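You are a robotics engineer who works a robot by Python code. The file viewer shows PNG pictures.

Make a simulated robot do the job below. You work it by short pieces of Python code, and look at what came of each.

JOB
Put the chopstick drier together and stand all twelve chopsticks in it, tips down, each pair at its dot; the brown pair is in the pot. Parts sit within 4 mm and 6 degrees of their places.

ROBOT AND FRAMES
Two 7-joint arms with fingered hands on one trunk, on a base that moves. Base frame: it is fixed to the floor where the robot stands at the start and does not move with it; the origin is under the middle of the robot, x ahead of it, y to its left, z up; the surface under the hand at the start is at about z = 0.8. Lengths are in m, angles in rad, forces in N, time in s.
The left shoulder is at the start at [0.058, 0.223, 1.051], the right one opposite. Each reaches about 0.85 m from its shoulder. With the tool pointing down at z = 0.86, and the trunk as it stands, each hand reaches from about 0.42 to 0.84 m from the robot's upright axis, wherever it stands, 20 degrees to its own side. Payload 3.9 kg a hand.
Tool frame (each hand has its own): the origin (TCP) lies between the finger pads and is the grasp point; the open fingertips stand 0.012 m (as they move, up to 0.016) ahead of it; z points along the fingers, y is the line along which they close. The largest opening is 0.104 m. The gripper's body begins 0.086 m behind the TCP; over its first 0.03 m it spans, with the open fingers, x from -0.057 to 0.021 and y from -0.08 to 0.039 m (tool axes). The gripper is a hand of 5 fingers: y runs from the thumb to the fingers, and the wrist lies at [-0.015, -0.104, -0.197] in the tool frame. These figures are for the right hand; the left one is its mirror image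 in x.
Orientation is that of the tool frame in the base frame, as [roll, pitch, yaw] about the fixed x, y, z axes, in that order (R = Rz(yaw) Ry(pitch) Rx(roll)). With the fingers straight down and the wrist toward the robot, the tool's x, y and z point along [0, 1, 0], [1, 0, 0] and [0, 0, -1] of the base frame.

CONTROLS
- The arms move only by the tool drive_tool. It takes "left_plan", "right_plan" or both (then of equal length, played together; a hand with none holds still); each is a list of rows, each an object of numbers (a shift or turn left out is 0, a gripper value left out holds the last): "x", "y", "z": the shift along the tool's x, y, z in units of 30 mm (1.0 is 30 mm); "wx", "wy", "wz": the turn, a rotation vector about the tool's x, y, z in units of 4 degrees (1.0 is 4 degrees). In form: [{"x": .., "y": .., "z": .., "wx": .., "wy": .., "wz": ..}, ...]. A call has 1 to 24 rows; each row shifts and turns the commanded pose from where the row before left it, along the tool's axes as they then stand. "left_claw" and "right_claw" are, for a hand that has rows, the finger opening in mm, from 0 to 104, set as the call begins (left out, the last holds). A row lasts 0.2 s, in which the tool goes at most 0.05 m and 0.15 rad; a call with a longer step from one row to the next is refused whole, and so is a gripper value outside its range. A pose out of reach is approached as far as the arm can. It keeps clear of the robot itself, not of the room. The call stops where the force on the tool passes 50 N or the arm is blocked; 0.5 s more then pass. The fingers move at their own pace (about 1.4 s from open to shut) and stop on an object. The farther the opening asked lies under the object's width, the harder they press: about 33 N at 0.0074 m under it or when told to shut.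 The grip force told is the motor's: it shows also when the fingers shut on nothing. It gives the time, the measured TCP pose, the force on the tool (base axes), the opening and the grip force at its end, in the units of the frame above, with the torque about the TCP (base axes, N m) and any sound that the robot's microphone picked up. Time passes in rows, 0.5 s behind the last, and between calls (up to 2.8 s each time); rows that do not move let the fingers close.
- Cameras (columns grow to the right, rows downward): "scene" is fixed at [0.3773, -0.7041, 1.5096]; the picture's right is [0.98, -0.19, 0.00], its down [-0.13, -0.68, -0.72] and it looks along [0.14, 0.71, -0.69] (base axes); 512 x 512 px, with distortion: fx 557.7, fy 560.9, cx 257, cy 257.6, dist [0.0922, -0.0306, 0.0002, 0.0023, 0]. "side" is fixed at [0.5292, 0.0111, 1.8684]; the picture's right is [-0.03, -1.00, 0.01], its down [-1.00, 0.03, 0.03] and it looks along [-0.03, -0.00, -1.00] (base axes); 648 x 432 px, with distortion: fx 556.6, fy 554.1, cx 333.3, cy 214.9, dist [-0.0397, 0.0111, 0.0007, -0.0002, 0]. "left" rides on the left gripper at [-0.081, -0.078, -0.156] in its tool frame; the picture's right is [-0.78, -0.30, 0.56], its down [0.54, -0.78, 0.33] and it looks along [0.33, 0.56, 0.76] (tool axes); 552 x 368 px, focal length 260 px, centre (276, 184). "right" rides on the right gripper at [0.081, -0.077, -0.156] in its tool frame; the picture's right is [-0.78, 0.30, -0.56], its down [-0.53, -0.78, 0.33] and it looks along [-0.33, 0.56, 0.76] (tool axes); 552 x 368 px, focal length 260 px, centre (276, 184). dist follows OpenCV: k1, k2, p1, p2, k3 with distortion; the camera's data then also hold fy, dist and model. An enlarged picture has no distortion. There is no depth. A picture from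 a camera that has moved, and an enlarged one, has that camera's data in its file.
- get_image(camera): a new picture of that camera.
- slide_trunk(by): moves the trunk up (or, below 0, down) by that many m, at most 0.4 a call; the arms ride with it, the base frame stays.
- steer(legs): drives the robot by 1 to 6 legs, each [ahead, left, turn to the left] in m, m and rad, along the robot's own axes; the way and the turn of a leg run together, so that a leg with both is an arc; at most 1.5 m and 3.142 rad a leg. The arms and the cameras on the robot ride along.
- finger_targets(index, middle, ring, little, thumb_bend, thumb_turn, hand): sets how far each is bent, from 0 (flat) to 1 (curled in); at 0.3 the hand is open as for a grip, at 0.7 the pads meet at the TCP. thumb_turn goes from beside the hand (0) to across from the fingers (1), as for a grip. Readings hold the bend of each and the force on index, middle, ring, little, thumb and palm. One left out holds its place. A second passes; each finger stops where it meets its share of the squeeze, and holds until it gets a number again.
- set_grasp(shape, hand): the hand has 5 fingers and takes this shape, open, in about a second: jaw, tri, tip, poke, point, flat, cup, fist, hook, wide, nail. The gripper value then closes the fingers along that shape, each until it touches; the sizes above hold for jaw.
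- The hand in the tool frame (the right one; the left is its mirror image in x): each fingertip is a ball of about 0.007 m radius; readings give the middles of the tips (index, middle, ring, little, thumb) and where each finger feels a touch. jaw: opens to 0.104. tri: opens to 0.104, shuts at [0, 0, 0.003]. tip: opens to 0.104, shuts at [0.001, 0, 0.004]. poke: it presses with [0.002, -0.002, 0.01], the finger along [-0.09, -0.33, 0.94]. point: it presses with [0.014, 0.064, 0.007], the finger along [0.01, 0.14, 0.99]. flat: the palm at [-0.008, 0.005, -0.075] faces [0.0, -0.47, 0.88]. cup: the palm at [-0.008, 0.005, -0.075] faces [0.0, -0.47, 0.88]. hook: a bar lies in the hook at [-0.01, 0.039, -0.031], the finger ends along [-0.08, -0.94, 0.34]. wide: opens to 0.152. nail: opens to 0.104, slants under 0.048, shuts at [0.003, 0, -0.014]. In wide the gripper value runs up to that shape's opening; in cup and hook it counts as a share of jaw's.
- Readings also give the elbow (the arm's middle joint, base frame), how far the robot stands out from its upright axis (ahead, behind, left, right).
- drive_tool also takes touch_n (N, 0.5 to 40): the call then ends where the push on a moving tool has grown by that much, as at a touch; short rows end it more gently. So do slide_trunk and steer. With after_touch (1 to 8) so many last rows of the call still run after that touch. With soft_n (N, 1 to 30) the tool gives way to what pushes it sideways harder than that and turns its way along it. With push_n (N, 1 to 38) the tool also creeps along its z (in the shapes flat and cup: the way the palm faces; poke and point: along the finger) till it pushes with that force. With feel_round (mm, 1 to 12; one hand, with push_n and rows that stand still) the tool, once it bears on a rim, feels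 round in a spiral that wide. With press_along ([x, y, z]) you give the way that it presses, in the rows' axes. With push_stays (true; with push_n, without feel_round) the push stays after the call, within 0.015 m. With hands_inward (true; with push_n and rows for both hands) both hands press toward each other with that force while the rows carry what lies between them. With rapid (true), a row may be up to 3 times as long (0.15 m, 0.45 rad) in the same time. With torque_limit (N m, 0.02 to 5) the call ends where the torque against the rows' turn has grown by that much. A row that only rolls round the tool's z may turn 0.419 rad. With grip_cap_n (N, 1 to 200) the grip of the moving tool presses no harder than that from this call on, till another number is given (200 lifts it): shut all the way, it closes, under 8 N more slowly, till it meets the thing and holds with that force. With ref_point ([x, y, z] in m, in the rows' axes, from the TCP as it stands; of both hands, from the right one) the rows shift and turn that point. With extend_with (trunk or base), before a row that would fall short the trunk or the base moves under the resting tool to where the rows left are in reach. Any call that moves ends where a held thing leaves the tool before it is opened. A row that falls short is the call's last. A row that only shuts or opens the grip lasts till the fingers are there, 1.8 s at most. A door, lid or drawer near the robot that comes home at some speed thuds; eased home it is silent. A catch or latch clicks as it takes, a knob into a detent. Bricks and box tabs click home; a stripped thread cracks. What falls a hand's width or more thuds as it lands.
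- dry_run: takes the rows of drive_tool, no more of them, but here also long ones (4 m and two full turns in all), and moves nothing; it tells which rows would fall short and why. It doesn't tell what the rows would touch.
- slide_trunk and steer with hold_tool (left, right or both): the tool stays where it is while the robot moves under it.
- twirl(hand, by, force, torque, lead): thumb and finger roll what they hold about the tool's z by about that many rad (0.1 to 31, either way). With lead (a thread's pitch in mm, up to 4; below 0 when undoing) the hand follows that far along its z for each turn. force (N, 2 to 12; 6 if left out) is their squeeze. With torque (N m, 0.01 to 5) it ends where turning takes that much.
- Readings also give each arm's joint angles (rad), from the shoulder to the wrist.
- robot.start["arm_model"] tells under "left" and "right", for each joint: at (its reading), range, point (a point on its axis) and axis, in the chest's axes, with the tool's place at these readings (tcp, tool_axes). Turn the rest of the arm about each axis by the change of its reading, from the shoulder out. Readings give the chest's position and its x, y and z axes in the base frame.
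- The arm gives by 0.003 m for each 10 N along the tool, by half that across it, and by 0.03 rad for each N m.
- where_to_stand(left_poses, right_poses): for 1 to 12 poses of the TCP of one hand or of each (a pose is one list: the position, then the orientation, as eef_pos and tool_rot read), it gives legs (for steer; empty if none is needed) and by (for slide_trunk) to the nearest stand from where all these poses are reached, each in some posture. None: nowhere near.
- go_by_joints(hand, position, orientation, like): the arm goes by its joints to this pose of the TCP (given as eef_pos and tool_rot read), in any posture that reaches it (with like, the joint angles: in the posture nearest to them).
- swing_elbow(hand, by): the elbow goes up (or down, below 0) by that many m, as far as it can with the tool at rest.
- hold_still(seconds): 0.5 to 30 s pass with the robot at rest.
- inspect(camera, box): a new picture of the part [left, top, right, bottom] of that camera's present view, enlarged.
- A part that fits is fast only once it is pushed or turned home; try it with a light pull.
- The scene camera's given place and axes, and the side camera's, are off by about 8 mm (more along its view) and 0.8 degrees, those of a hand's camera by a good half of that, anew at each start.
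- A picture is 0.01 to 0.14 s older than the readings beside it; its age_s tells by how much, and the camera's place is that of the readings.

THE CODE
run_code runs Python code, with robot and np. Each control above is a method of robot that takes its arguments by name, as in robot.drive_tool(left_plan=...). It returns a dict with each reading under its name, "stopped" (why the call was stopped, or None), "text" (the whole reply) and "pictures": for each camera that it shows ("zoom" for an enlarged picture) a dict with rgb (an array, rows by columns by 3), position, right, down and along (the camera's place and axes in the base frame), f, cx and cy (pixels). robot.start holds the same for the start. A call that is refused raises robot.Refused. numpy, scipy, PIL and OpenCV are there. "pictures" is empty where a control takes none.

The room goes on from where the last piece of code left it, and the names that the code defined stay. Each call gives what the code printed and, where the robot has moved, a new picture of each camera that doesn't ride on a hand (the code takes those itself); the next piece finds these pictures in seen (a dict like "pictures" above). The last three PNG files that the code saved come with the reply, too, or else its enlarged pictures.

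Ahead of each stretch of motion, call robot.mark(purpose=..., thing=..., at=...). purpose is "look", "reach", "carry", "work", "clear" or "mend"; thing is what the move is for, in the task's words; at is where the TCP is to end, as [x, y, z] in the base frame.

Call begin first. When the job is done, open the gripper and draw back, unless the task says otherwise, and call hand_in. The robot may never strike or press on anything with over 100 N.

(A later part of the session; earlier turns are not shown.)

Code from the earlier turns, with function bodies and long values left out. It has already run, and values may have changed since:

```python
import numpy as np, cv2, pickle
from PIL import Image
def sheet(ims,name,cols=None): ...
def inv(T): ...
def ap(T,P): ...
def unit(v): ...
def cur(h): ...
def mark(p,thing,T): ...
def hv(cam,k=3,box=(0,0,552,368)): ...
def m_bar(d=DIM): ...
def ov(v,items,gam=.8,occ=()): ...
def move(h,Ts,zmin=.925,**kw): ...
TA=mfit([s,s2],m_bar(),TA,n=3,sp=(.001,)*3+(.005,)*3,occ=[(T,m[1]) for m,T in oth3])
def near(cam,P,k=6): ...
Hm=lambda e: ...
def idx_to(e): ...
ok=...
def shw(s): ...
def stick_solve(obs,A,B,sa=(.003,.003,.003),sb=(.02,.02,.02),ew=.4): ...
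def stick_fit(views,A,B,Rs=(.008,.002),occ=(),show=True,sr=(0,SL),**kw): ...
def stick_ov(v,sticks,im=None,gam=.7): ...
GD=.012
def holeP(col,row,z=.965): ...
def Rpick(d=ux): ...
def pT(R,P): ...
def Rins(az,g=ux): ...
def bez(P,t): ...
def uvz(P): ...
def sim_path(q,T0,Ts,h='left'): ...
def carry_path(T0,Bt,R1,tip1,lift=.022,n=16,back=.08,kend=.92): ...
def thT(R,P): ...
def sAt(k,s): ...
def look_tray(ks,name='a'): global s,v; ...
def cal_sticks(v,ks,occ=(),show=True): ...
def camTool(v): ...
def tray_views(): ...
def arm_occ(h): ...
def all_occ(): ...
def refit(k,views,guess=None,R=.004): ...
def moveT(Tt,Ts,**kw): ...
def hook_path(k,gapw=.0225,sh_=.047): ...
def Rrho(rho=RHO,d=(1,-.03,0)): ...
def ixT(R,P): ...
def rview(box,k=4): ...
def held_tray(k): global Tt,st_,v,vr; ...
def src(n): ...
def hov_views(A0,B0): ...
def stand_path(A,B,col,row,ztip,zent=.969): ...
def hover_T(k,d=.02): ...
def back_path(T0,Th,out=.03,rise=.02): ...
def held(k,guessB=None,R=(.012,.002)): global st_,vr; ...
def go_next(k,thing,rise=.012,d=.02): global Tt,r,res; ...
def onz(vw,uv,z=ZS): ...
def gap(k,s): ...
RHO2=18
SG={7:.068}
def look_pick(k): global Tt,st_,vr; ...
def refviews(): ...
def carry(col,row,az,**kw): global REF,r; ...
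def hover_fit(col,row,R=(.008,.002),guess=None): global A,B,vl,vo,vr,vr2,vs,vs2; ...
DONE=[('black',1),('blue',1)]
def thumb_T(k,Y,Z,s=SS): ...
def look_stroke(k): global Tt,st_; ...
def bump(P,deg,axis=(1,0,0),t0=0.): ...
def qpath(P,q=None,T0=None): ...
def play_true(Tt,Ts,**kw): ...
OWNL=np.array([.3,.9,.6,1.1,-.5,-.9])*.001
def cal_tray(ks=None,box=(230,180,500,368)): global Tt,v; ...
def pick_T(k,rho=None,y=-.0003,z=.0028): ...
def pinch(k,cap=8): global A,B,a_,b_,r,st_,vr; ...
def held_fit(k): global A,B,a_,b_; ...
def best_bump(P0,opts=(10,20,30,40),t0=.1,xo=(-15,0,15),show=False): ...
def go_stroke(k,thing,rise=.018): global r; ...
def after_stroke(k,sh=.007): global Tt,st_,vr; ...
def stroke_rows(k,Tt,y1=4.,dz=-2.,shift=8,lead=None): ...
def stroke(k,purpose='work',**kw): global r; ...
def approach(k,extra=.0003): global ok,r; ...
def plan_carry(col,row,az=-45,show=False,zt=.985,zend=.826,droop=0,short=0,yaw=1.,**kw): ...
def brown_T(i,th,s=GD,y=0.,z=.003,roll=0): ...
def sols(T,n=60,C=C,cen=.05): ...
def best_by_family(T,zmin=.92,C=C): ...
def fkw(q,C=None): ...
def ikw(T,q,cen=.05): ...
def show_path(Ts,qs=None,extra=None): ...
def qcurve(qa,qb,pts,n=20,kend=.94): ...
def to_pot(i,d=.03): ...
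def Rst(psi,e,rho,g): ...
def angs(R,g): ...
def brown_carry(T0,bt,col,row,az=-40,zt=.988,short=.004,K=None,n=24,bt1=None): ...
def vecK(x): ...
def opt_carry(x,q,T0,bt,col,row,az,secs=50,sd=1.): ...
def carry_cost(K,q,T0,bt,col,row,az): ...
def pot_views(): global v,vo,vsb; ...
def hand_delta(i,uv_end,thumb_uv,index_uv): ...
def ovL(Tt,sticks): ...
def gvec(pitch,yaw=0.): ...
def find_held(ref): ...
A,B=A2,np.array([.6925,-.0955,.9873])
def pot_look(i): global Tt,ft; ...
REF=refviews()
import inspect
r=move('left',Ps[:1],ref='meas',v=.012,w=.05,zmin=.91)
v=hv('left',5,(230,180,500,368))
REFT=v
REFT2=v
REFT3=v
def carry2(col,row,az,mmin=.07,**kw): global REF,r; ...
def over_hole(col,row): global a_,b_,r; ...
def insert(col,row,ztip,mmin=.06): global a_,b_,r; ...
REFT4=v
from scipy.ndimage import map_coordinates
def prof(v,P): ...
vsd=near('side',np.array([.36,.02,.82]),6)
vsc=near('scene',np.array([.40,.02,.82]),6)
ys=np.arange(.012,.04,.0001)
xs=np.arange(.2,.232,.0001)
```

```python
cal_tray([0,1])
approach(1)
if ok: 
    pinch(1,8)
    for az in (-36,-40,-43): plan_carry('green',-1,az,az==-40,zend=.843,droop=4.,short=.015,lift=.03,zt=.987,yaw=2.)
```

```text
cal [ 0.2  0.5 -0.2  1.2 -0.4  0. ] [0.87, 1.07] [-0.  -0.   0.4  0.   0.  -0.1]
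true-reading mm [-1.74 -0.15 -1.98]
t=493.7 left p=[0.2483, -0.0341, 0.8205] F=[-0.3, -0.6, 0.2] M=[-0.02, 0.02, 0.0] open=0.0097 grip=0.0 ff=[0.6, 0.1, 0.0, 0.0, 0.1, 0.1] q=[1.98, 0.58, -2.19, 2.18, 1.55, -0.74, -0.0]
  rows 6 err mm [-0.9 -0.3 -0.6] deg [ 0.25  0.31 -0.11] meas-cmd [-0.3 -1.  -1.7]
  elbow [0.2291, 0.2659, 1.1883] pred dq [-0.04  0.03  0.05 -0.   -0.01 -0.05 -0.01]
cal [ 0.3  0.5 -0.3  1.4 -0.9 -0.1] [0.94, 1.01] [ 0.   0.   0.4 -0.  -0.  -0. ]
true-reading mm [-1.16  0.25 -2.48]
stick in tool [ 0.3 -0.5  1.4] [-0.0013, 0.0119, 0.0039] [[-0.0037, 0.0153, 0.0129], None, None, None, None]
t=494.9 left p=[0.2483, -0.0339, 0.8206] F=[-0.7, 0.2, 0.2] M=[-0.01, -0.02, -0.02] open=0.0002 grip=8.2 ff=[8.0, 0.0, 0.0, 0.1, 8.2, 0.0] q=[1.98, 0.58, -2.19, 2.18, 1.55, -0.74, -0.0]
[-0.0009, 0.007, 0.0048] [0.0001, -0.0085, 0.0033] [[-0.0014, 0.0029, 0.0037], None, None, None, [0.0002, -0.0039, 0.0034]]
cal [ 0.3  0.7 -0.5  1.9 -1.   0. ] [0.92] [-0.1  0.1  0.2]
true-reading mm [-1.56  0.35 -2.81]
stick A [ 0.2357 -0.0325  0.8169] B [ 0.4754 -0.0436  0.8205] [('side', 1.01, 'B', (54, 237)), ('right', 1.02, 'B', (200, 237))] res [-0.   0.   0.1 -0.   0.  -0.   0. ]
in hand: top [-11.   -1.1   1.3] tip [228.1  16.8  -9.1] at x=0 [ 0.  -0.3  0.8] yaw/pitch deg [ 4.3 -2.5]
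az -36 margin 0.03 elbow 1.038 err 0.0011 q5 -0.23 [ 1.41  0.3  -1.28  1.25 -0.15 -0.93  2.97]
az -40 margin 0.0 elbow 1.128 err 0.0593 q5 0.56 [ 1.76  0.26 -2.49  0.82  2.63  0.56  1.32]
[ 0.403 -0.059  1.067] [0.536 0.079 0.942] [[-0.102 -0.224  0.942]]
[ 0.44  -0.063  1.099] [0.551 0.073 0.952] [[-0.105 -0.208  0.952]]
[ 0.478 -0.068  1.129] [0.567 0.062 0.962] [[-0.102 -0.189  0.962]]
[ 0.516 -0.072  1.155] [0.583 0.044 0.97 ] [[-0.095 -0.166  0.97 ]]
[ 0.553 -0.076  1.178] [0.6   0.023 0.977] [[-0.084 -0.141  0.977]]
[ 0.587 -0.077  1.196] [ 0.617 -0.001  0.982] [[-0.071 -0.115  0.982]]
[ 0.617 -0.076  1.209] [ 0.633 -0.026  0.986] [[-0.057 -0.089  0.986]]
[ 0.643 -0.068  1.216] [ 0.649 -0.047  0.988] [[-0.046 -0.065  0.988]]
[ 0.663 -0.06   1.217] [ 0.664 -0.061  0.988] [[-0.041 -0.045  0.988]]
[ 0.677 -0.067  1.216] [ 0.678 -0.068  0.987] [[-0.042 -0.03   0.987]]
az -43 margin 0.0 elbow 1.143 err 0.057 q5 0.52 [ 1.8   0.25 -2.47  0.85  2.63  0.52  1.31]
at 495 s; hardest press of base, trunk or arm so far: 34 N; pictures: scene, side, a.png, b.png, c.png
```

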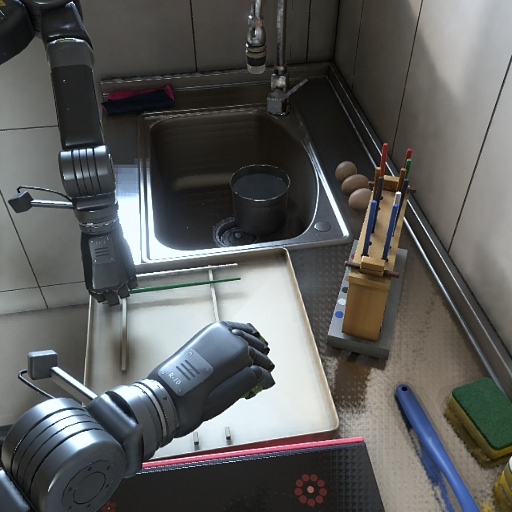

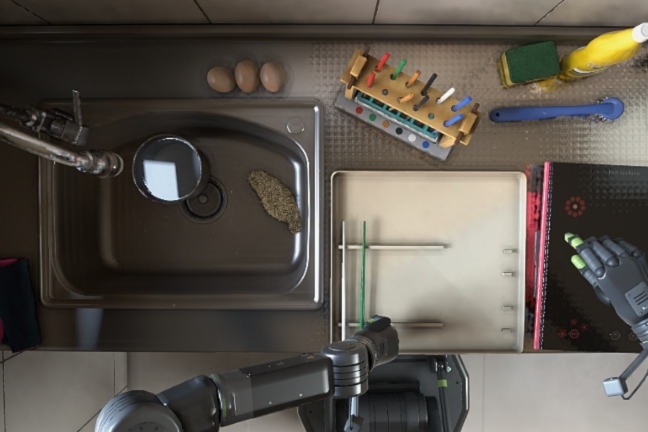

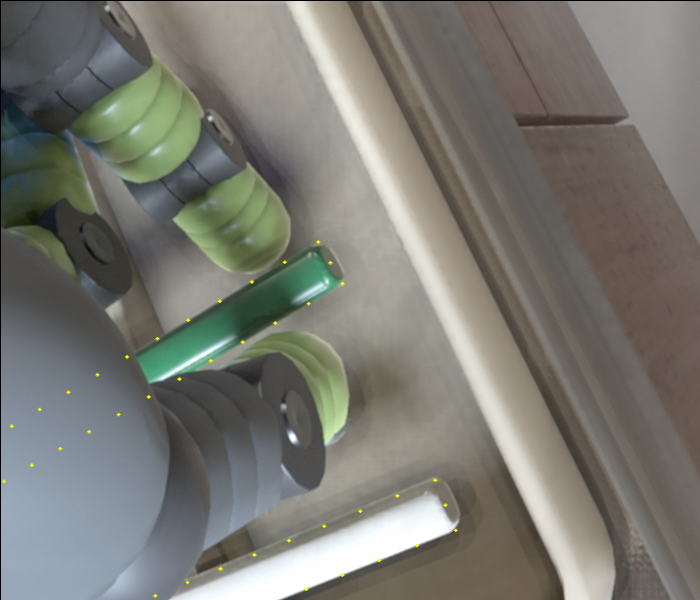

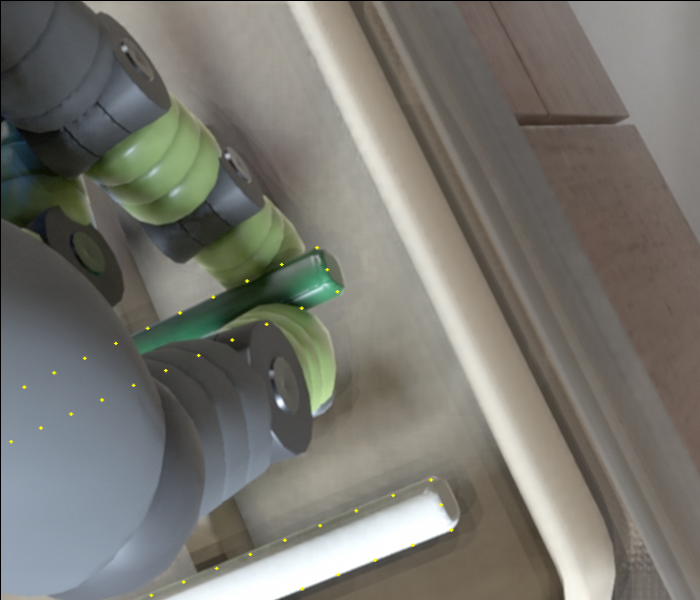

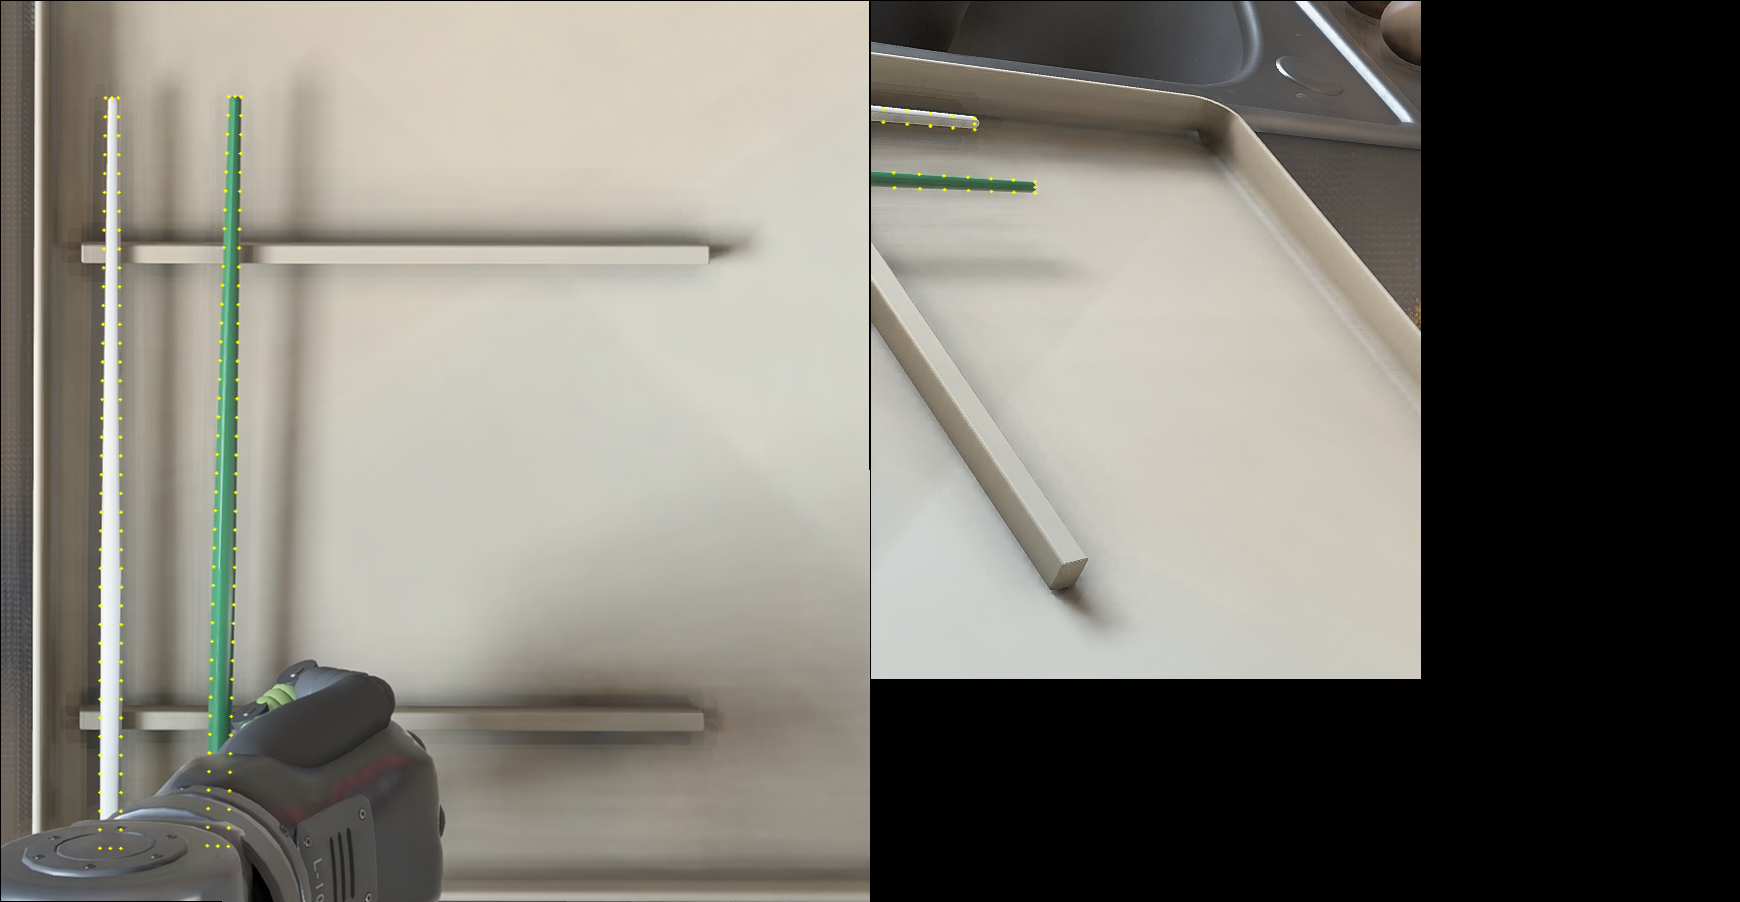

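```python
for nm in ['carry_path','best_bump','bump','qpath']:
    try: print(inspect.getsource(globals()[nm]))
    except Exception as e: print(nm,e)
for az in (-26,-29,-32,-34): plan_carry('green',-1,az,False,zend=.843,droop=4.,short=.015,lift=.03,zt=.987,yaw=2.)
P,a2,b2=plan_carry('green',-1,-32,False,zend=.843,droop=4.,short=.015,lift=.03,zt=.987,yaw=2.)
print(qpath(P).round(2)[::2])
```

```text
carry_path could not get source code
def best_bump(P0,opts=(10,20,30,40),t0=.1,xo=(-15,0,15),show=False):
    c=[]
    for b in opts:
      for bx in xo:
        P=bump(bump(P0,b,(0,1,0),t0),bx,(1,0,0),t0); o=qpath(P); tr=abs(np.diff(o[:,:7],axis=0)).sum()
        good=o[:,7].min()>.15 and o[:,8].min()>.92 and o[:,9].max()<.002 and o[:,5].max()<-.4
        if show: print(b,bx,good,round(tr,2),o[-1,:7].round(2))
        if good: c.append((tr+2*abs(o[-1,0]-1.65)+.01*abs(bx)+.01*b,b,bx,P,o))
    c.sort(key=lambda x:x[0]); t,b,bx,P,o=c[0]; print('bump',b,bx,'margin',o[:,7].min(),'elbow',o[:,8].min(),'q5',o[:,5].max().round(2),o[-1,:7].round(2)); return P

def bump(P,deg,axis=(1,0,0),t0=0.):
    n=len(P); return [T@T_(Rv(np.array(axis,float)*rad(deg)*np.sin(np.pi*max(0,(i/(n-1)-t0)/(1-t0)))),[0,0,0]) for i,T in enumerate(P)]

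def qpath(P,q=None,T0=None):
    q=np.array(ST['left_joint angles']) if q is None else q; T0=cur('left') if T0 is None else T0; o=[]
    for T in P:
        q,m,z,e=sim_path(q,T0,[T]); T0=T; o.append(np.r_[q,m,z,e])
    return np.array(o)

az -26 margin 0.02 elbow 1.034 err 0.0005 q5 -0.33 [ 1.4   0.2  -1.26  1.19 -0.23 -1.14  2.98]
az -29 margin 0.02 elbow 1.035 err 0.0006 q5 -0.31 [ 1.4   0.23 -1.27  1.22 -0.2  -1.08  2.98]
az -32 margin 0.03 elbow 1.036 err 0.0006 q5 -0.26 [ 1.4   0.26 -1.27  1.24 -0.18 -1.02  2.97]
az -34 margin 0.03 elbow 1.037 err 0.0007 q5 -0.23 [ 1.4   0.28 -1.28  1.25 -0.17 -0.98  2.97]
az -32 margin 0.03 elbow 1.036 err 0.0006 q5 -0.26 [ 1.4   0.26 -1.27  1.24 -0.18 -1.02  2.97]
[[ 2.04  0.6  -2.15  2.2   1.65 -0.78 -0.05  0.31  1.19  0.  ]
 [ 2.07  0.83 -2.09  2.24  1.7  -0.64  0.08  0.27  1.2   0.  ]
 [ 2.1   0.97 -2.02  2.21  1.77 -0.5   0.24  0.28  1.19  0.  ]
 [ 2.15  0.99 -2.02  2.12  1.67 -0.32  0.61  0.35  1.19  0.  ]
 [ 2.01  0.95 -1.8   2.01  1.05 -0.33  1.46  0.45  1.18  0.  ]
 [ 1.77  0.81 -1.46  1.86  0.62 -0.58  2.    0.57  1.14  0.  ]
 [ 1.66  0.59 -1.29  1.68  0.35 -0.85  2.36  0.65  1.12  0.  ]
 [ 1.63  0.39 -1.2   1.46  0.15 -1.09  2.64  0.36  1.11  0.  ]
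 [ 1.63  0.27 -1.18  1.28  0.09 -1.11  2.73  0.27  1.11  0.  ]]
at 495 s; hardest press of base, trunk or arm so far: 34 N; pictures: none, as the robot has not moved
```

```python
P0,a2,b2=plan_carry('green',-1,-38,False,zend=.843,droop=4.,short=.015,lift=.03,zt=.987,yaw=2.)
Tend=P0[-1]@np.eye(4); Tend[2,3]-=.144
for by in (-20,-10,0,10,20):
  for bx in (-20,-10,0,10,20):
    P=bump(bump(P0,by,(0,1,0),.1),bx,(1,0,0),.1); o=qpath(P+[Tend]); tipsP=np.array([ap(T,b2) for T in P])
    print(by,bx,'m',o[:,7].min(),'el',o[:,8].min(),'err',o[:,9].max(),'q5',o[:,5].max().round(2),'trav',abs(np.diff(o[:,:7],axis=0)).sum().round(1),o[-1,[0,2,6]].round(2),'tip zmin',tipsP[2:,2].min().round(3),'ymax',tipsP[:,1].max().round(3))
print(np.array([ap(T,b2) for T in P0]).round(3))
```

```text
az -38 margin 0.04 elbow 1.039 err 0.0022 q5 -0.14 [ 1.41  0.32 -1.29  1.26 -0.14 -0.89  2.97]
-20 -20 m 0.0 el 0.875 err 0.6028 q5 1.23 trav 13.6 [ 0.79 -0.24 -1.01] tip zmin 0.867 ymax 0.046
-20 -10 m 0.0 el 0.866 err 0.6391 q5 1.05 trav 17.9 [ 0.67 -0.1  -0.67] tip zmin 0.866 ymax 0.046
-20 0 m 0.0 el 1.123 err 0.0831 q5 0.75 trav 10.4 [ 1.85 -2.52  1.24] tip zmin 0.866 ymax 0.046
-20 10 m 0.0 el 1.13 err 0.0872 q5 0.64 trav 10.1 [ 1.84 -2.51  1.27] tip zmin 0.865 ymax 0.046
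-20 20 m 0.0 el 1.137 err 0.0985 q5 0.61 trav 10.4 [ 1.83 -2.5   1.29] tip zmin 0.865 ymax 0.047
-10 -20 m 0.0 el 1.164 err 0.8365 q5 0.95 trav 10.1 [ 1.96 -2.55  1.22] tip zmin 0.87 ymax 0.06
-10 -10 m 0.0 el 1.134 err 0.1077 q5 0.78 trav 9.2 [ 1.78 -2.52  1.27] tip zmin 0.87 ymax 0.06
-10 0 m 0.0 el 1.145 err 0.0729 q5 0.68 trav 9.1 [ 1.82 -2.52  1.27] tip zmin 0.87 ymax 0.059
-10 10 m 0.0 el 1.147 err 0.0873 q5 0.6 trav 9.2 [ 1.82 -2.51  1.29] tip zmin 0.87 ymax 0.06
-10 20 m 0.0 el 1.146 err 0.0955 q5 0.55 trav 9.2 [ 1.82 -2.5   1.3 ] tip zmin 0.87 ymax 0.06
0 -20 m 0.25 el 0.971 err 0.0008 q5 -0.21 trav 11.8 [ 1.17 -0.87  2.62] tip zmin 0.874 ymax 0.081
0 -10 m 0.2 el 1.004 err 0.0008 q5 -0.22 trav 11.1 [ 1.28 -1.09  2.81] tip zmin 0.874 ymax 0.081
0 0 m 0.04 el 1.037 err 0.0022 q5 -0.14 trav 11.4 [ 1.4  -1.29  2.96] tip zmin 0.874 ymax 0.08
0 10 m 0.0 el 1.139 err 0.0745 q5 0.56 trav 9.0 [ 1.8  -2.51  1.31] tip zmin 0.874 ymax 0.08
0 20 m 0.0 el 1.14 err 0.0795 q5 0.5 trav 8.9 [ 1.8  -2.49  1.32] tip zmin 0.873 ymax 0.08
10 -20 m 0.2 el 0.997 err 0.0006 q5 -0.35 trav 11.0 [ 1.26 -1.05  2.77] tip zmin 0.877 ymax 0.104
10 -10 m 0.06 el 1.031 err 0.0006 q5 -0.39 trav 10.3 [ 1.38 -1.25  2.94] tip zmin 0.877 ymax 0.103
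10 0 m 0.0 el 1.045 err 0.0131 q5 -0.42 trav 9.8 [ 1.43 -1.33  3.  ] tip zmin 0.877 ymax 0.103
10 10 m 0.0 el 1.045 err 0.0147 q5 -0.31 trav 10.3 [ 1.43 -1.33  3.  ] tip zmin 0.877 ymax 0.103
10 20 m 0.0 el 1.133 err 0.077 q5 0.43 trav 9.9 [ 1.77 -2.48  1.35] tip zmin 0.877 ymax 0.103
20 -20 m 0.15 el 1.013 err 0.0006 q5 -0.43 trav 10.8 [ 1.32 -1.15  2.85] tip zmin 0.881 ymax 0.126
20 -10 m 0.0 el 1.047 err 0.0104 q5 -0.49 trav 10.0 [ 1.43 -1.33  3.  ] tip zmin 0.881 ymax 0.125
20 0 m 0.0 el 1.045 err 0.0139 q5 -0.55 trav 9.4 [ 1.43 -1.33  3.  ] tip zmin 0.881 ymax 0.125
20 10 m 0.0 el 1.045 err 0.0207 q5 -0.56 trav 9.3 [ 1.43 -1.33  3.  ] tip zmin 0.88 ymax 0.125
20 20 m 0.0 el 1.045 err 0.0295 q5 -0.35 trav 10.8 [ 1.43 -1.33  3.  ] tip zmin 0.88 ymax 0.124
[[ 0.477 -0.03   0.841]
 [ 0.479 -0.004  0.858]
 [ 0.483  0.02   0.874]
 [ 0.49   0.042  0.889]
 [ 0.499  0.059  0.903]
 [ 0.509  0.072  0.917]
 [ 0.522  0.079  0.93 ]
 [ 0.536  0.08   0.942]
 [ 0.551  0.075  0.952]
 [ 0.567  0.063  0.962]
 [ 0.583  0.046  0.97 ]
 [ 0.6    0.024  0.977]
 [ 0.617 -0.001  0.982]
 [ 0.633 -0.026  0.986]
 [ 0.649 -0.047  0.988]
 [ 0.664 -0.061  0.988]
 [ 0.678 -0.068  0.987]]
at 495 s; hardest press of base, trunk or arm so far: 34 N; pictures: none, as the robot has not moved
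```

```python
def carry3(col,row,az,by,bx,go=False,mmin=.12,**kw):
    global r,REF
    P0,a2,b2=plan_carry(col,row,az,**kw); P=bump(bump(P0,by,(0,1,0),.1),bx,(1,0,0),.1)
    Tend=P0[-1].copy(); Tend[2,3]-=.144; o=qpath(P+[Tend])
    print('m',o[:,7].min(),'el',o[:,8].min(),'err',o[:,9].max(),'q5',o[:,5].max().round(2),o[-1,:7].round(2))
    tp=np.array([uvz(ap(T,b2)) for T in P[-7:]]); print((tp*1000).round(0).tolist())
    assert o[:,7].min()>mmin and o[:,9].max()<.002 and o[-1,6]>2 and o[:,8].min()>.93 and (np.diff(tp[:,1])>0).all()
    if not go: return
    REF=refviews(); mark('carry',col+' chopstick',P[-1])
    r=move('left',P,blend=.02)
    hover_fit(col,row,R=(.005,.002),guess=find_held(REF))
    Ti=inv(cur('left')); a2,b2=ap(Ti,A),ap(Ti,B); g=unit(b2-a2); print('in hand',(a2*1000).round(1),(b2*1000).round(1),np.degrees(g[1:]).round(1))
carry3('green',-1,-38,15,-22,zend=.843,droop=4.,short=.018,lift=.03,zt=.987,yaw=1.5)
```

```text
az -38 margin 0.04 elbow 1.038 err 0.0022 q5 -0.14 [ 1.41  0.32 -1.28  1.26 -0.15 -0.89  2.96]
m 0.17 el 0.997 err 0.0006 q5 -0.39 [ 1.26  0.32 -1.06  1.36 -0.2  -0.9   2.77]
[[[-129.0, -207.0, 1004.0]], [[-114.0, -184.0, 1002.0]], [[-94.0, -157.0, 998.0]], [[-72.0, -126.0, 994.0]], [[-54.0, -93.0, 991.0]], [[-44.0, -61.0, 989.0]], [[-42.0, -33.0, 987.0]]]
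Traceback (most recent call last):
  File "code268", line 13, in <module>
    carry3('green',-1,-38,15,-22,zend=.843,droop=4.,short=.018,lift=.03,zt=.987,yaw=1.5)
    ~~~~~~^^^^^^^^^^^^^^^^^^^^^^^^^^^^^^^^^^^^^^^^^^^^^^^^^^^^^^^^^^^^^^^^^^^^^^^^^^^^^^
  File "code268", line 7, in carry3
    assert o[:,7].min()>mmin and o[:,9].max()<.002 and o[-1,6]>2 and o[:,8].min()>.93 and (np.diff(tp[:,1])>0).all()
                                                                                                   ~~^^^^^
IndexError: index 1 is out of bounds for axis 1 with size 1
at 495 s; hardest press of base, trunk or arm so far: 34 N; pictures: none, as the robot has not moved
```

```python
def carry3(col,row,az,by,bx,go=False,mmin=.12,**kw):
    global r,REF
    P0,a2,b2=plan_carry(col,row,az,**kw); P=bump(bump(P0,by,(0,1,0),.1),bx,(1,0,0),.1)
    Tend=P0[-1].copy(); Tend[2,3]-=.144; o=qpath(P+[Tend])
    print('m',o[:,7].min(),'el',o[:,8].min(),'err',o[:,9].max(),'q5',o[:,5].max().round(2),o[-1,:7].round(2))
    tp=np.array([uvz(ap(T,b2)).ravel() for T in P[-7:]]); print((tp*1000).round(0).tolist())
    assert o[:,7].min()>mmin and o[:,9].max()<.002 and o[-1,6]>2 and o[:,8].min()>.93 and (np.diff(tp[:,1])>0).all()
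    if not go: return
    REF=refviews(); mark('carry',col+' chopstick',P[-1])
    r=move('left',P,blend=.02)
    hover_fit(col,row,R=(.005,.002),guess=find_held(REF))
    Ti=inv(cur('left')); a2,b2=ap(Ti,A),ap(Ti,B); g=unit(b2-a2); print('in hand',(a2*1000).round(1),(b2*1000).round(1),np.degrees(g[1:]).round(1))
carry3('green',-1,-38,15,-22,go=True,zend=.843,droop=4.,short=.018,lift=.03,zt=.987,yaw=1.5)
```

```text
az -38 margin 0.04 elbow 1.038 err 0.0022 q5 -0.14 [ 1.41  0.32 -1.28  1.26 -0.15 -0.89  2.96]
m 0.17 el 0.997 err 0.0006 q5 -0.39 [ 1.26  0.32 -1.06  1.36 -0.2  -0.9   2.77]
[[-129.0, -207.0, 1004.0], [-114.0, -184.0, 1002.0], [-94.0, -157.0, 998.0], [-72.0, -126.0, 994.0], [-54.0, -93.0, 991.0], [-44.0, -61.0, 989.0], [-42.0, -33.0, 987.0]]
t=502.4 left p=[0.6752, -0.0667, 1.2126] F=[0.1, -0.3, 0.3] M=[0.03, 0.03, 0.02] open=0.0003 grip=8.3 ff=[7.7, 0.0, 0.0, 0.0, 7.5, 0.1] q=[1.49, 0.28, -0.97, 1.33, 0.07, -1.01, 2.53]
  rows 27 err mm [ 0.7 -1.4 -3.4] deg [0.16 0.23 0.18] meas-cmd [ 0.7 -1.4 -3.4]
  elbow [0.2713, 0.1795, 1.0766] pred dq [-0.03 -0.01  0.03  0.01 -0.02 -0.   -0.02]
found pitch,yaw [42.   1.5  5.2]
stick A [ 0.6759 -0.0675  1.2251] B [ 0.6849 -0.0572  0.9855] [('scene', 0.95, 'B', (144, 237)), ('scene', 0.85, '', (30, 219)), ('right', 1.0, 'B', (183, 237)), ('right', 0.86, '', (57, 237))] res [-0.2  0.  -0.1  0.1  0.2 -0.   0.2  0.1  0.  -0.3 -0. ]
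stick A [ 0.6761 -0.0675  1.2252] B [ 0.685  -0.057   0.9856] [('scene', 0.94, 'B', (144, 237)), ('scene', 0.85, '', (30, 221)), ('right', 1.0, 'B', (183, 237)), ('right', 0.86, '', (59, 237)), ('side', 0.91, 'A', (2, 152))] res [-0.2  0.1 -0.1  0.2  0.3 -0.1  0.2  0.1  0.1 -0.4 -0.   0.2 -0.3  0. ]
tip uvz [[-54.4 -28.2 985.5]] [[-54.6 -28.2 985.6]] top [[ -41.2  -31.  1225.2]] hole [[-41.8 -14.7 965. ]] rcal [ 0.   0.2 -0.3 -0.   0.1  0.9]
in hand [-12.7  -0.4   0.8] [226.4  19.6   8.8] [4.8 1.9]
at 502 s; hardest press of base, trunk or arm so far: 34 N; pictures: scene, side, a.png
```

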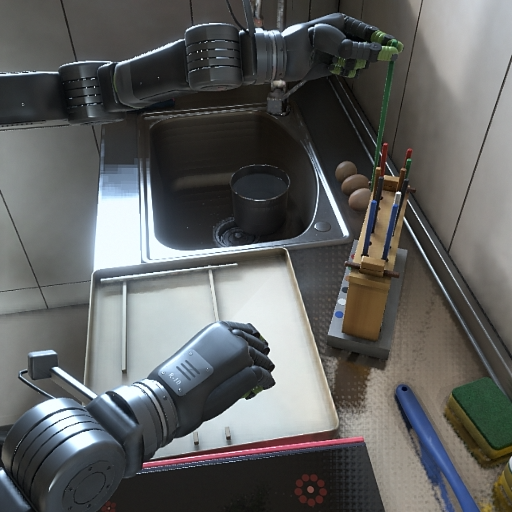

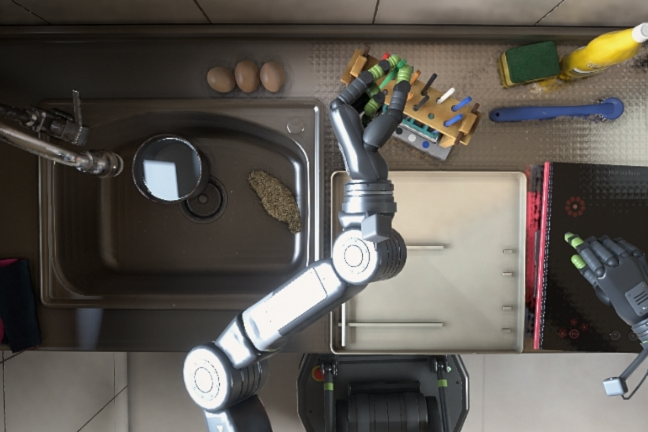

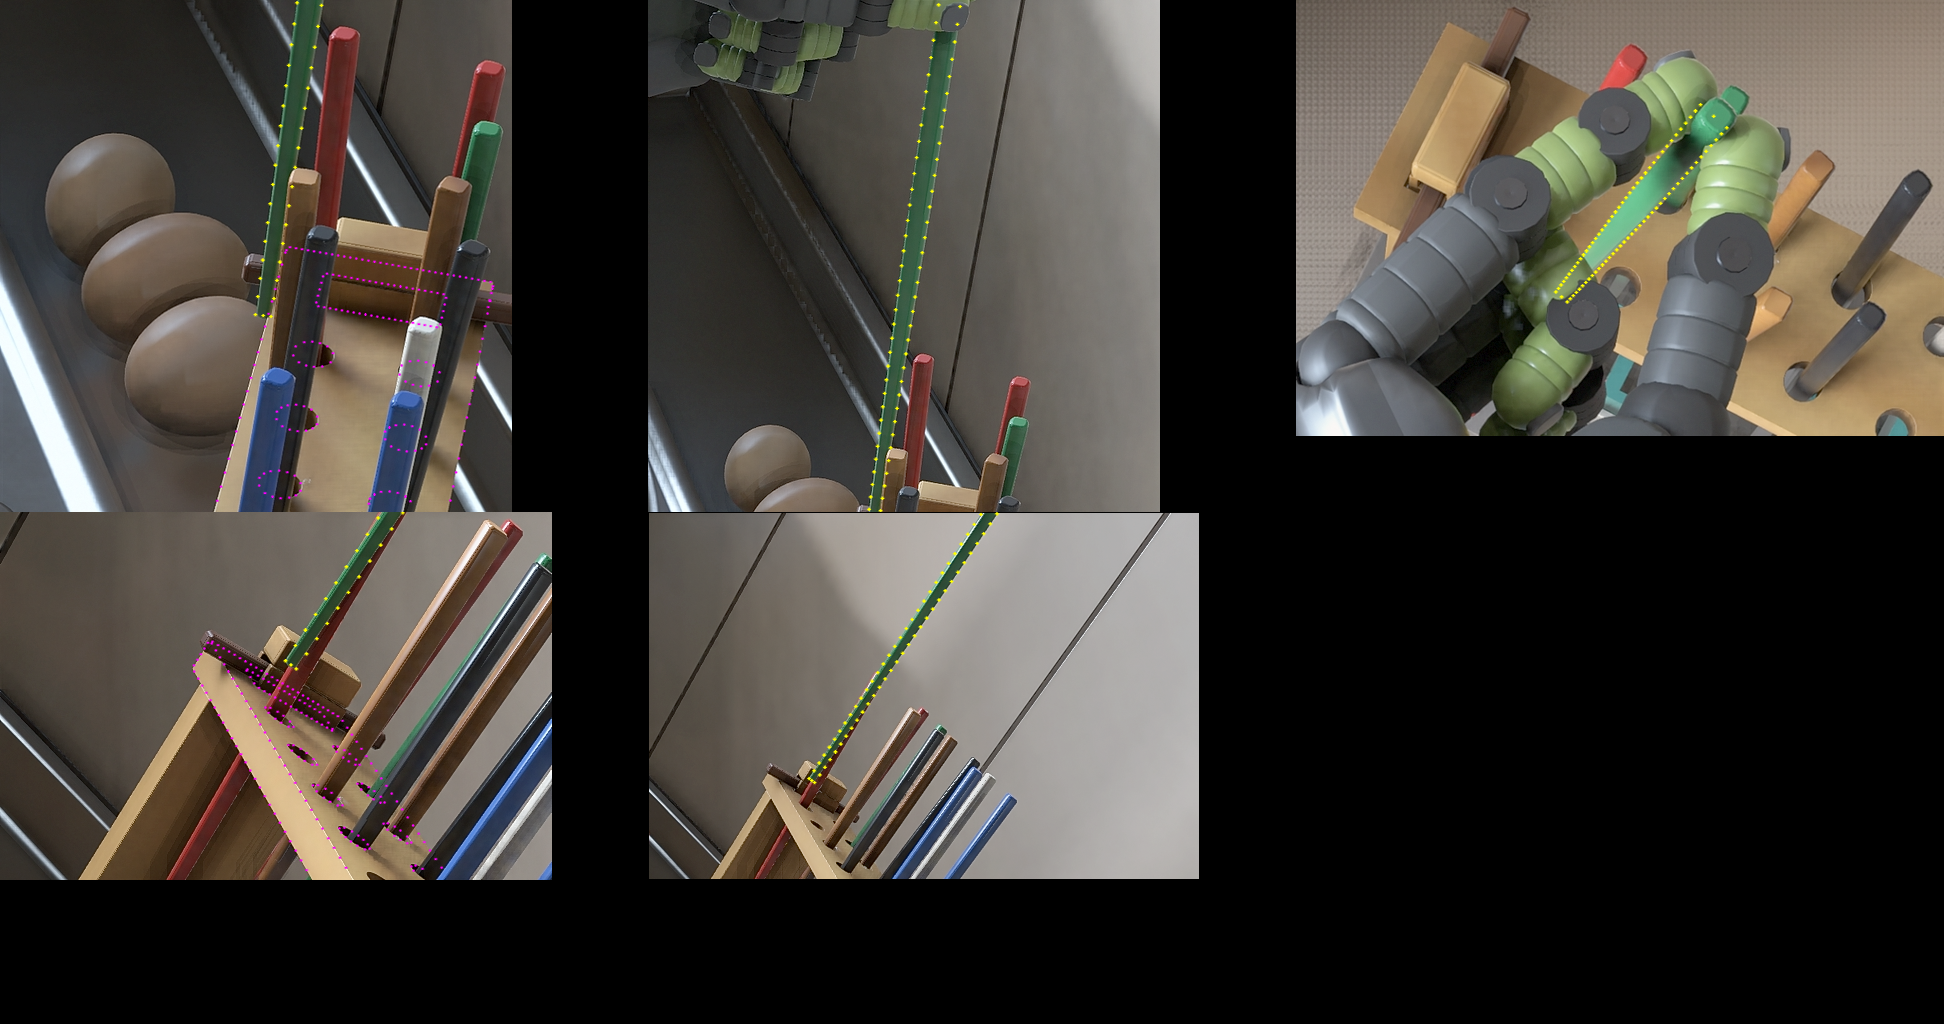

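```python
over_hole('green',-1)
import shutil; shutil.copy('a.png','b.png')
e=np.linalg.norm((uvz(B).ravel()-uvz(holeP('green',-1)).ravel())[:2]); print('off',e)
if e<.004 and .97<B[2]<.982: insert('green',-1,.843)
```

```text
turn deg 3.2 shift mm [  5.8 -17.7]
(np.float64(0.21), np.float64(0.991), np.float64(0.0002))
t=503.4 left p=[0.6848, -0.0702, 1.2045] F=[0.9, -0.5, -1.5] M=[0.0, -0.01, 0.0] open=0.0003 grip=7.7 ff=[7.7, 0.0, 0.1, 0.0, 7.7, 0.0] q=[1.48, 0.24, -0.95, 1.27, 0.05, -0.98, 2.57]
  rows 2 err mm [-0.2  2.2  1.2] deg [-0.07 -0.43 -0.03] meas-cmd [ 0.5  0.9 -2.3]
  elbow [0.2767, 0.1676, 1.0665] pred dq [-0.01 -0.    0.01 -0.   -0.01  0.01  0.  ]
stick A [ 0.6865 -0.0718  1.2168] B [ 0.6847 -0.0804  0.9769] [('scene', 1.01, '', (141, 162)), ('scene', 0.86, '', (28, 162)), ('right', 1.0, 'B', (182, 237)), ('right', 0.86, 'B', (41, 237))] res [-0.2 -0.1  0.   0.1  0.   0.1  0.  -0.  -0.1 -0.   0. ]
stick A [ 0.6856 -0.073   1.2166] B [ 0.6861 -0.0792  0.9766] [('scene', 1.01, '', (141, 162)), ('scene', 0.86, '', (28, 162)), ('right', 1.0, 'B', (182, 237)), ('right', 0.86, 'B', (41, 237)), ('side', 0.86, 'A', (2, 215))] res [-0.   0.1 -0.2  0.5 -0.  -0.1  0.1  0.3 -0.2  0.  -0.1  0.2 -0.5  0. ]
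tip uvz [[-33.9 -17.3 976.9]] [[-35.7 -16.6 976.6]] top [[ -40.9  -20.  1216.6]] hole [[-41.8 -14.7 965. ]] rcal [ 0.1  0.2 -0.1 -0.   0.   0.9]
in hand [-11.9  -2.6   2.3] [227.6  10.9   8.1] [3.2 1.4]
off 0.006458832553365214
at 503 s; hardest press of base, trunk or arm so far: 34 N; pictures: scene, side, a.png, b.png
```

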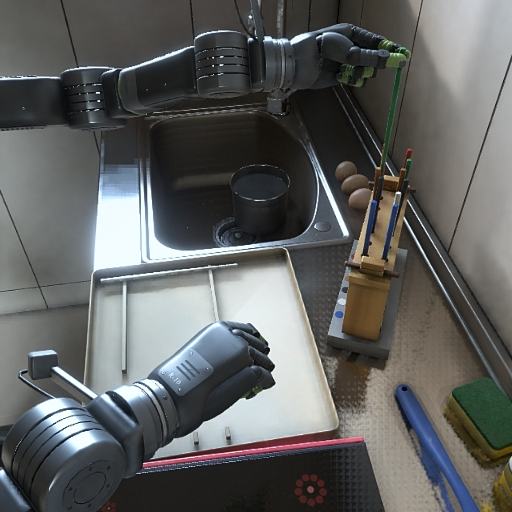

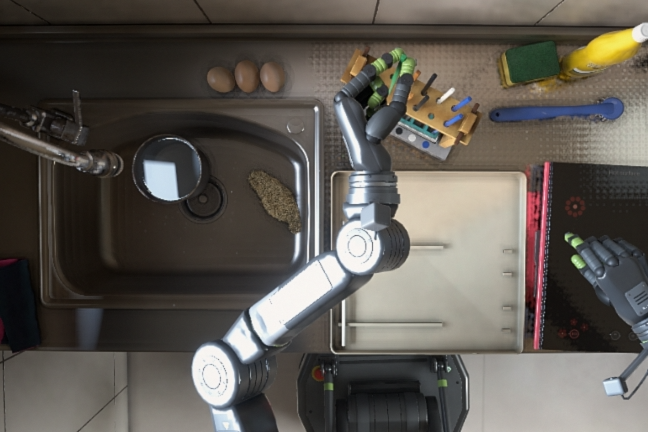

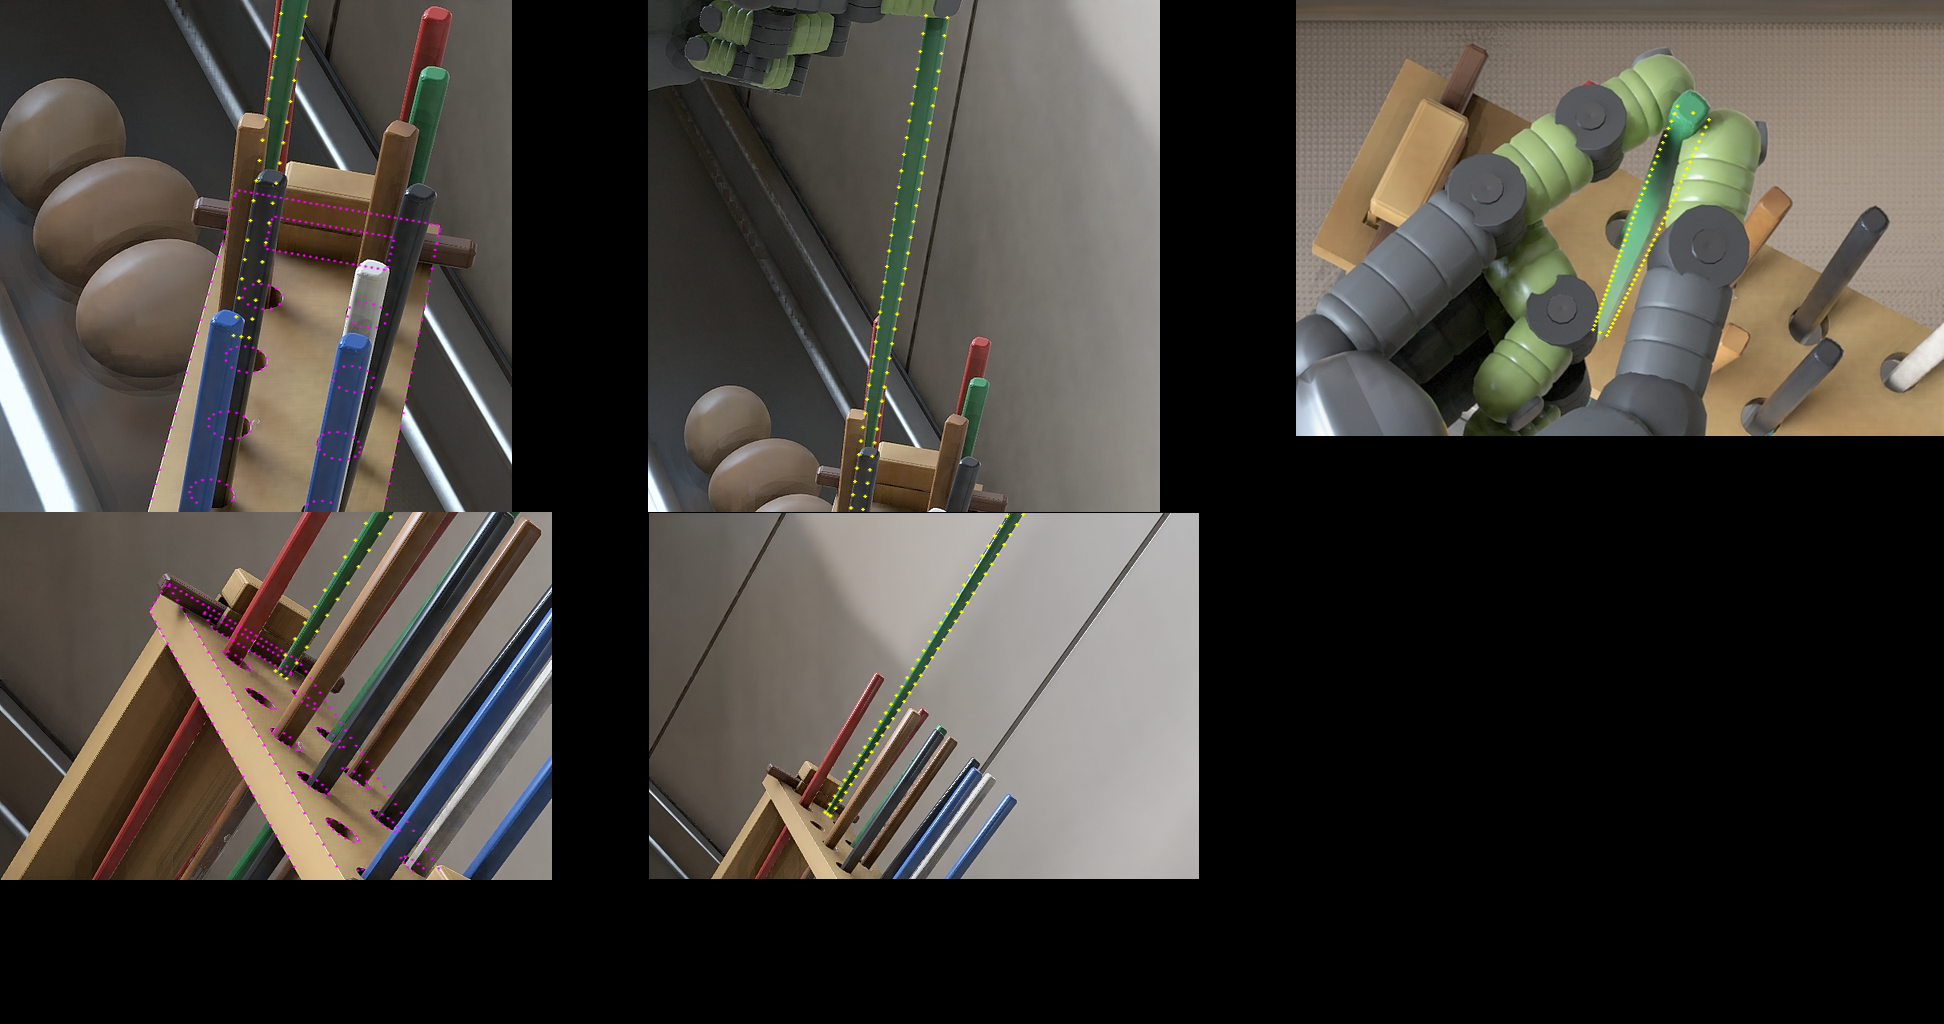

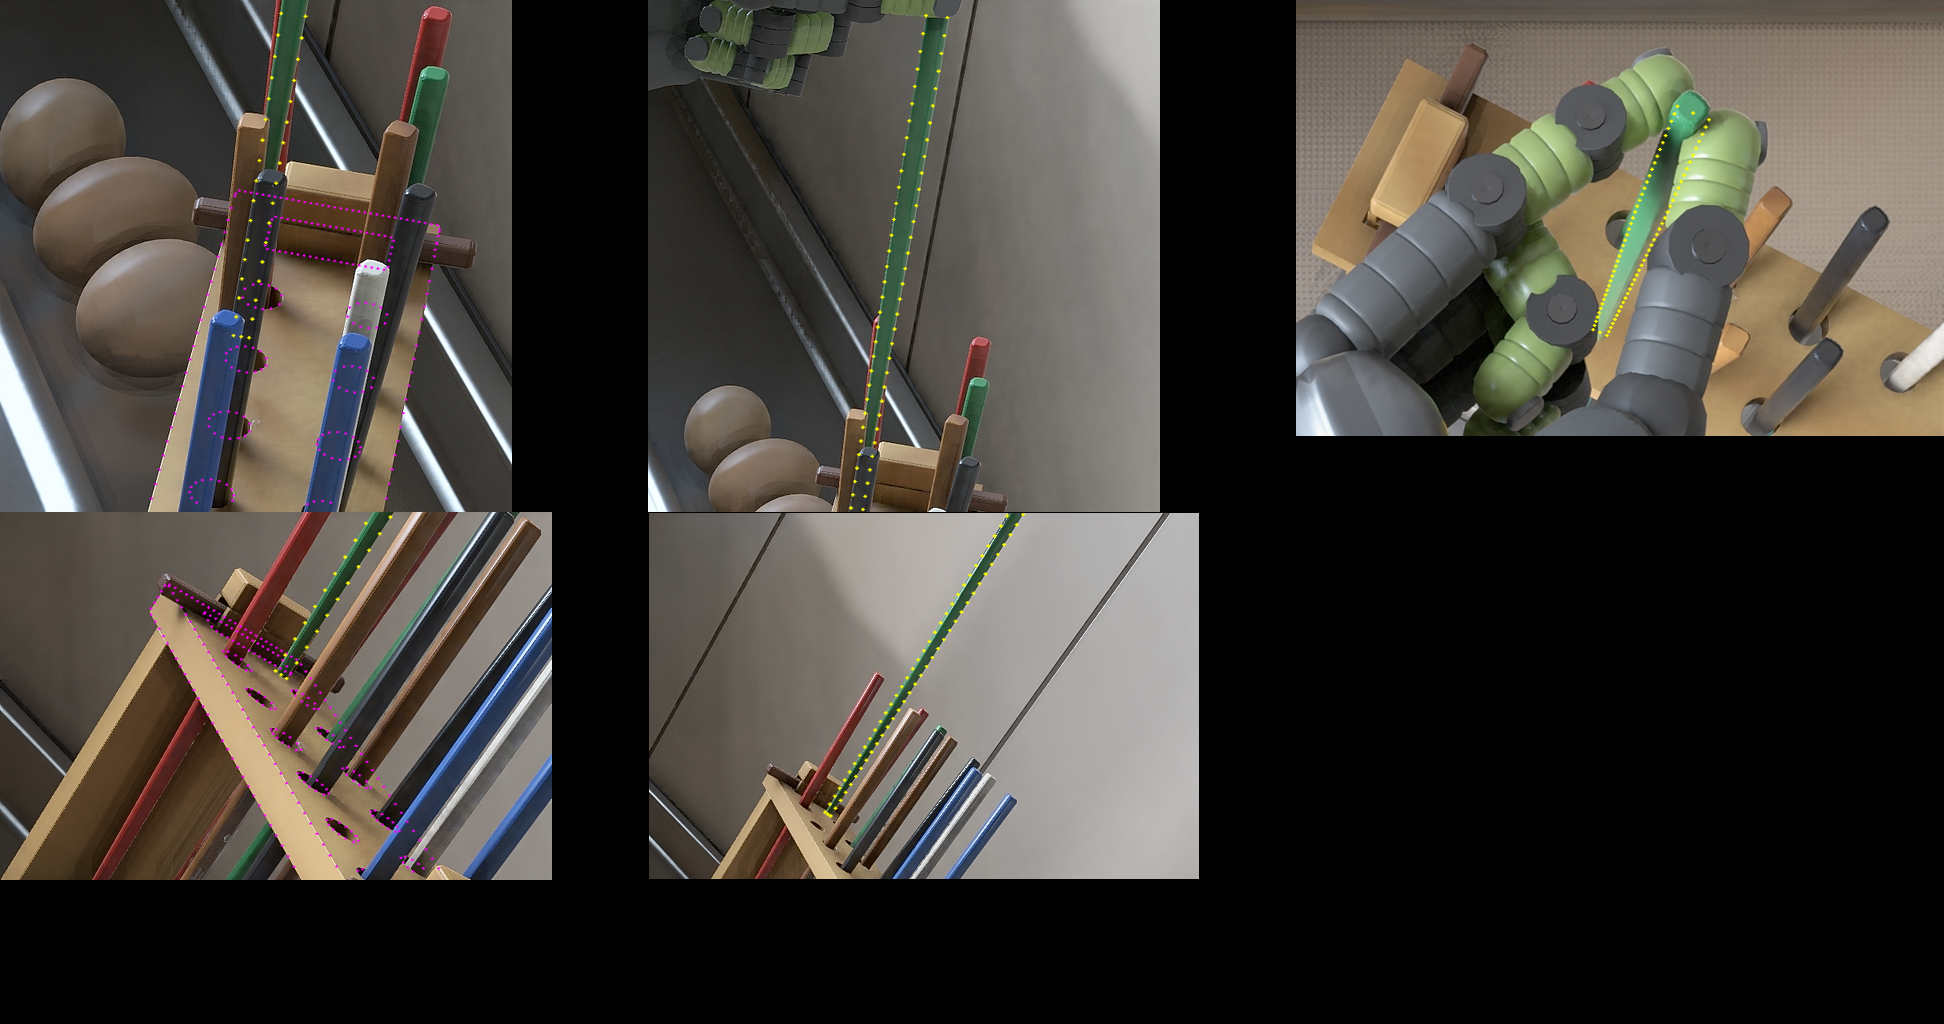

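```python
hover_fit('green',-1,R=(.003,.002),guess=(A,B))
Ti=inv(cur('left')); a2,b2=ap(Ti,A),ap(Ti,B); g=unit(b2-a2); print('in hand',(a2*1000).round(1),(b2*1000).round(1),np.degrees(g[1:]).round(1))
vl=hv('left',2,(0,60,552,368)); vl.own=OWNL.copy(); Image.fromarray(stick_ov(vl,[(A,B)],ov(vl,[(m_bar(),TA)]))).save('b.png')
```

```text
stick A [ 0.6865 -0.072   1.2168] B [ 0.6845 -0.0805  0.977 ] [('scene', 1.02, '', (147, 162)), ('scene', 0.86, '', (28, 162)), ('right', 1.0, 'B', (186, 237)), ('right', 0.86, 'B', (41, 237))] res [-0.2 -0.1 -0.   0.1 -0.   0.1  0.   0.  -0.  -0.  -0. ]
stick A [ 0.6856 -0.073   1.2166] B [ 0.6861 -0.0792  0.9766] [('scene', 1.03, '', (147, 162)), ('scene', 0.86, '', (28, 162)), ('right', 1.0, 'B', (186, 237)), ('right', 0.86, 'B', (41, 237)), ('side', 0.86, 'A', (2, 215))] res [ 0.1  0.1 -0.2  0.5 -0.  -0.1  0.1  0.3 -0.2  0.  -0.1  0.2 -0.5  0. ]
tip uvz [[-33.7 -17.4 977. ]] [[-35.6 -16.5 976.6]] top [[ -40.8  -20.  1216.6]] hole [[-41.8 -14.7 965. ]] rcal [ 0.2  0.2 -0.1 -0.   0.1  0.9]
in hand [-11.9  -2.7   2.3] [227.6  10.9   8.2] [3.2 1.4]
at 503 s; hardest press of base, trunk or arm so far: 34 N; pictures: a.png, b.png
```

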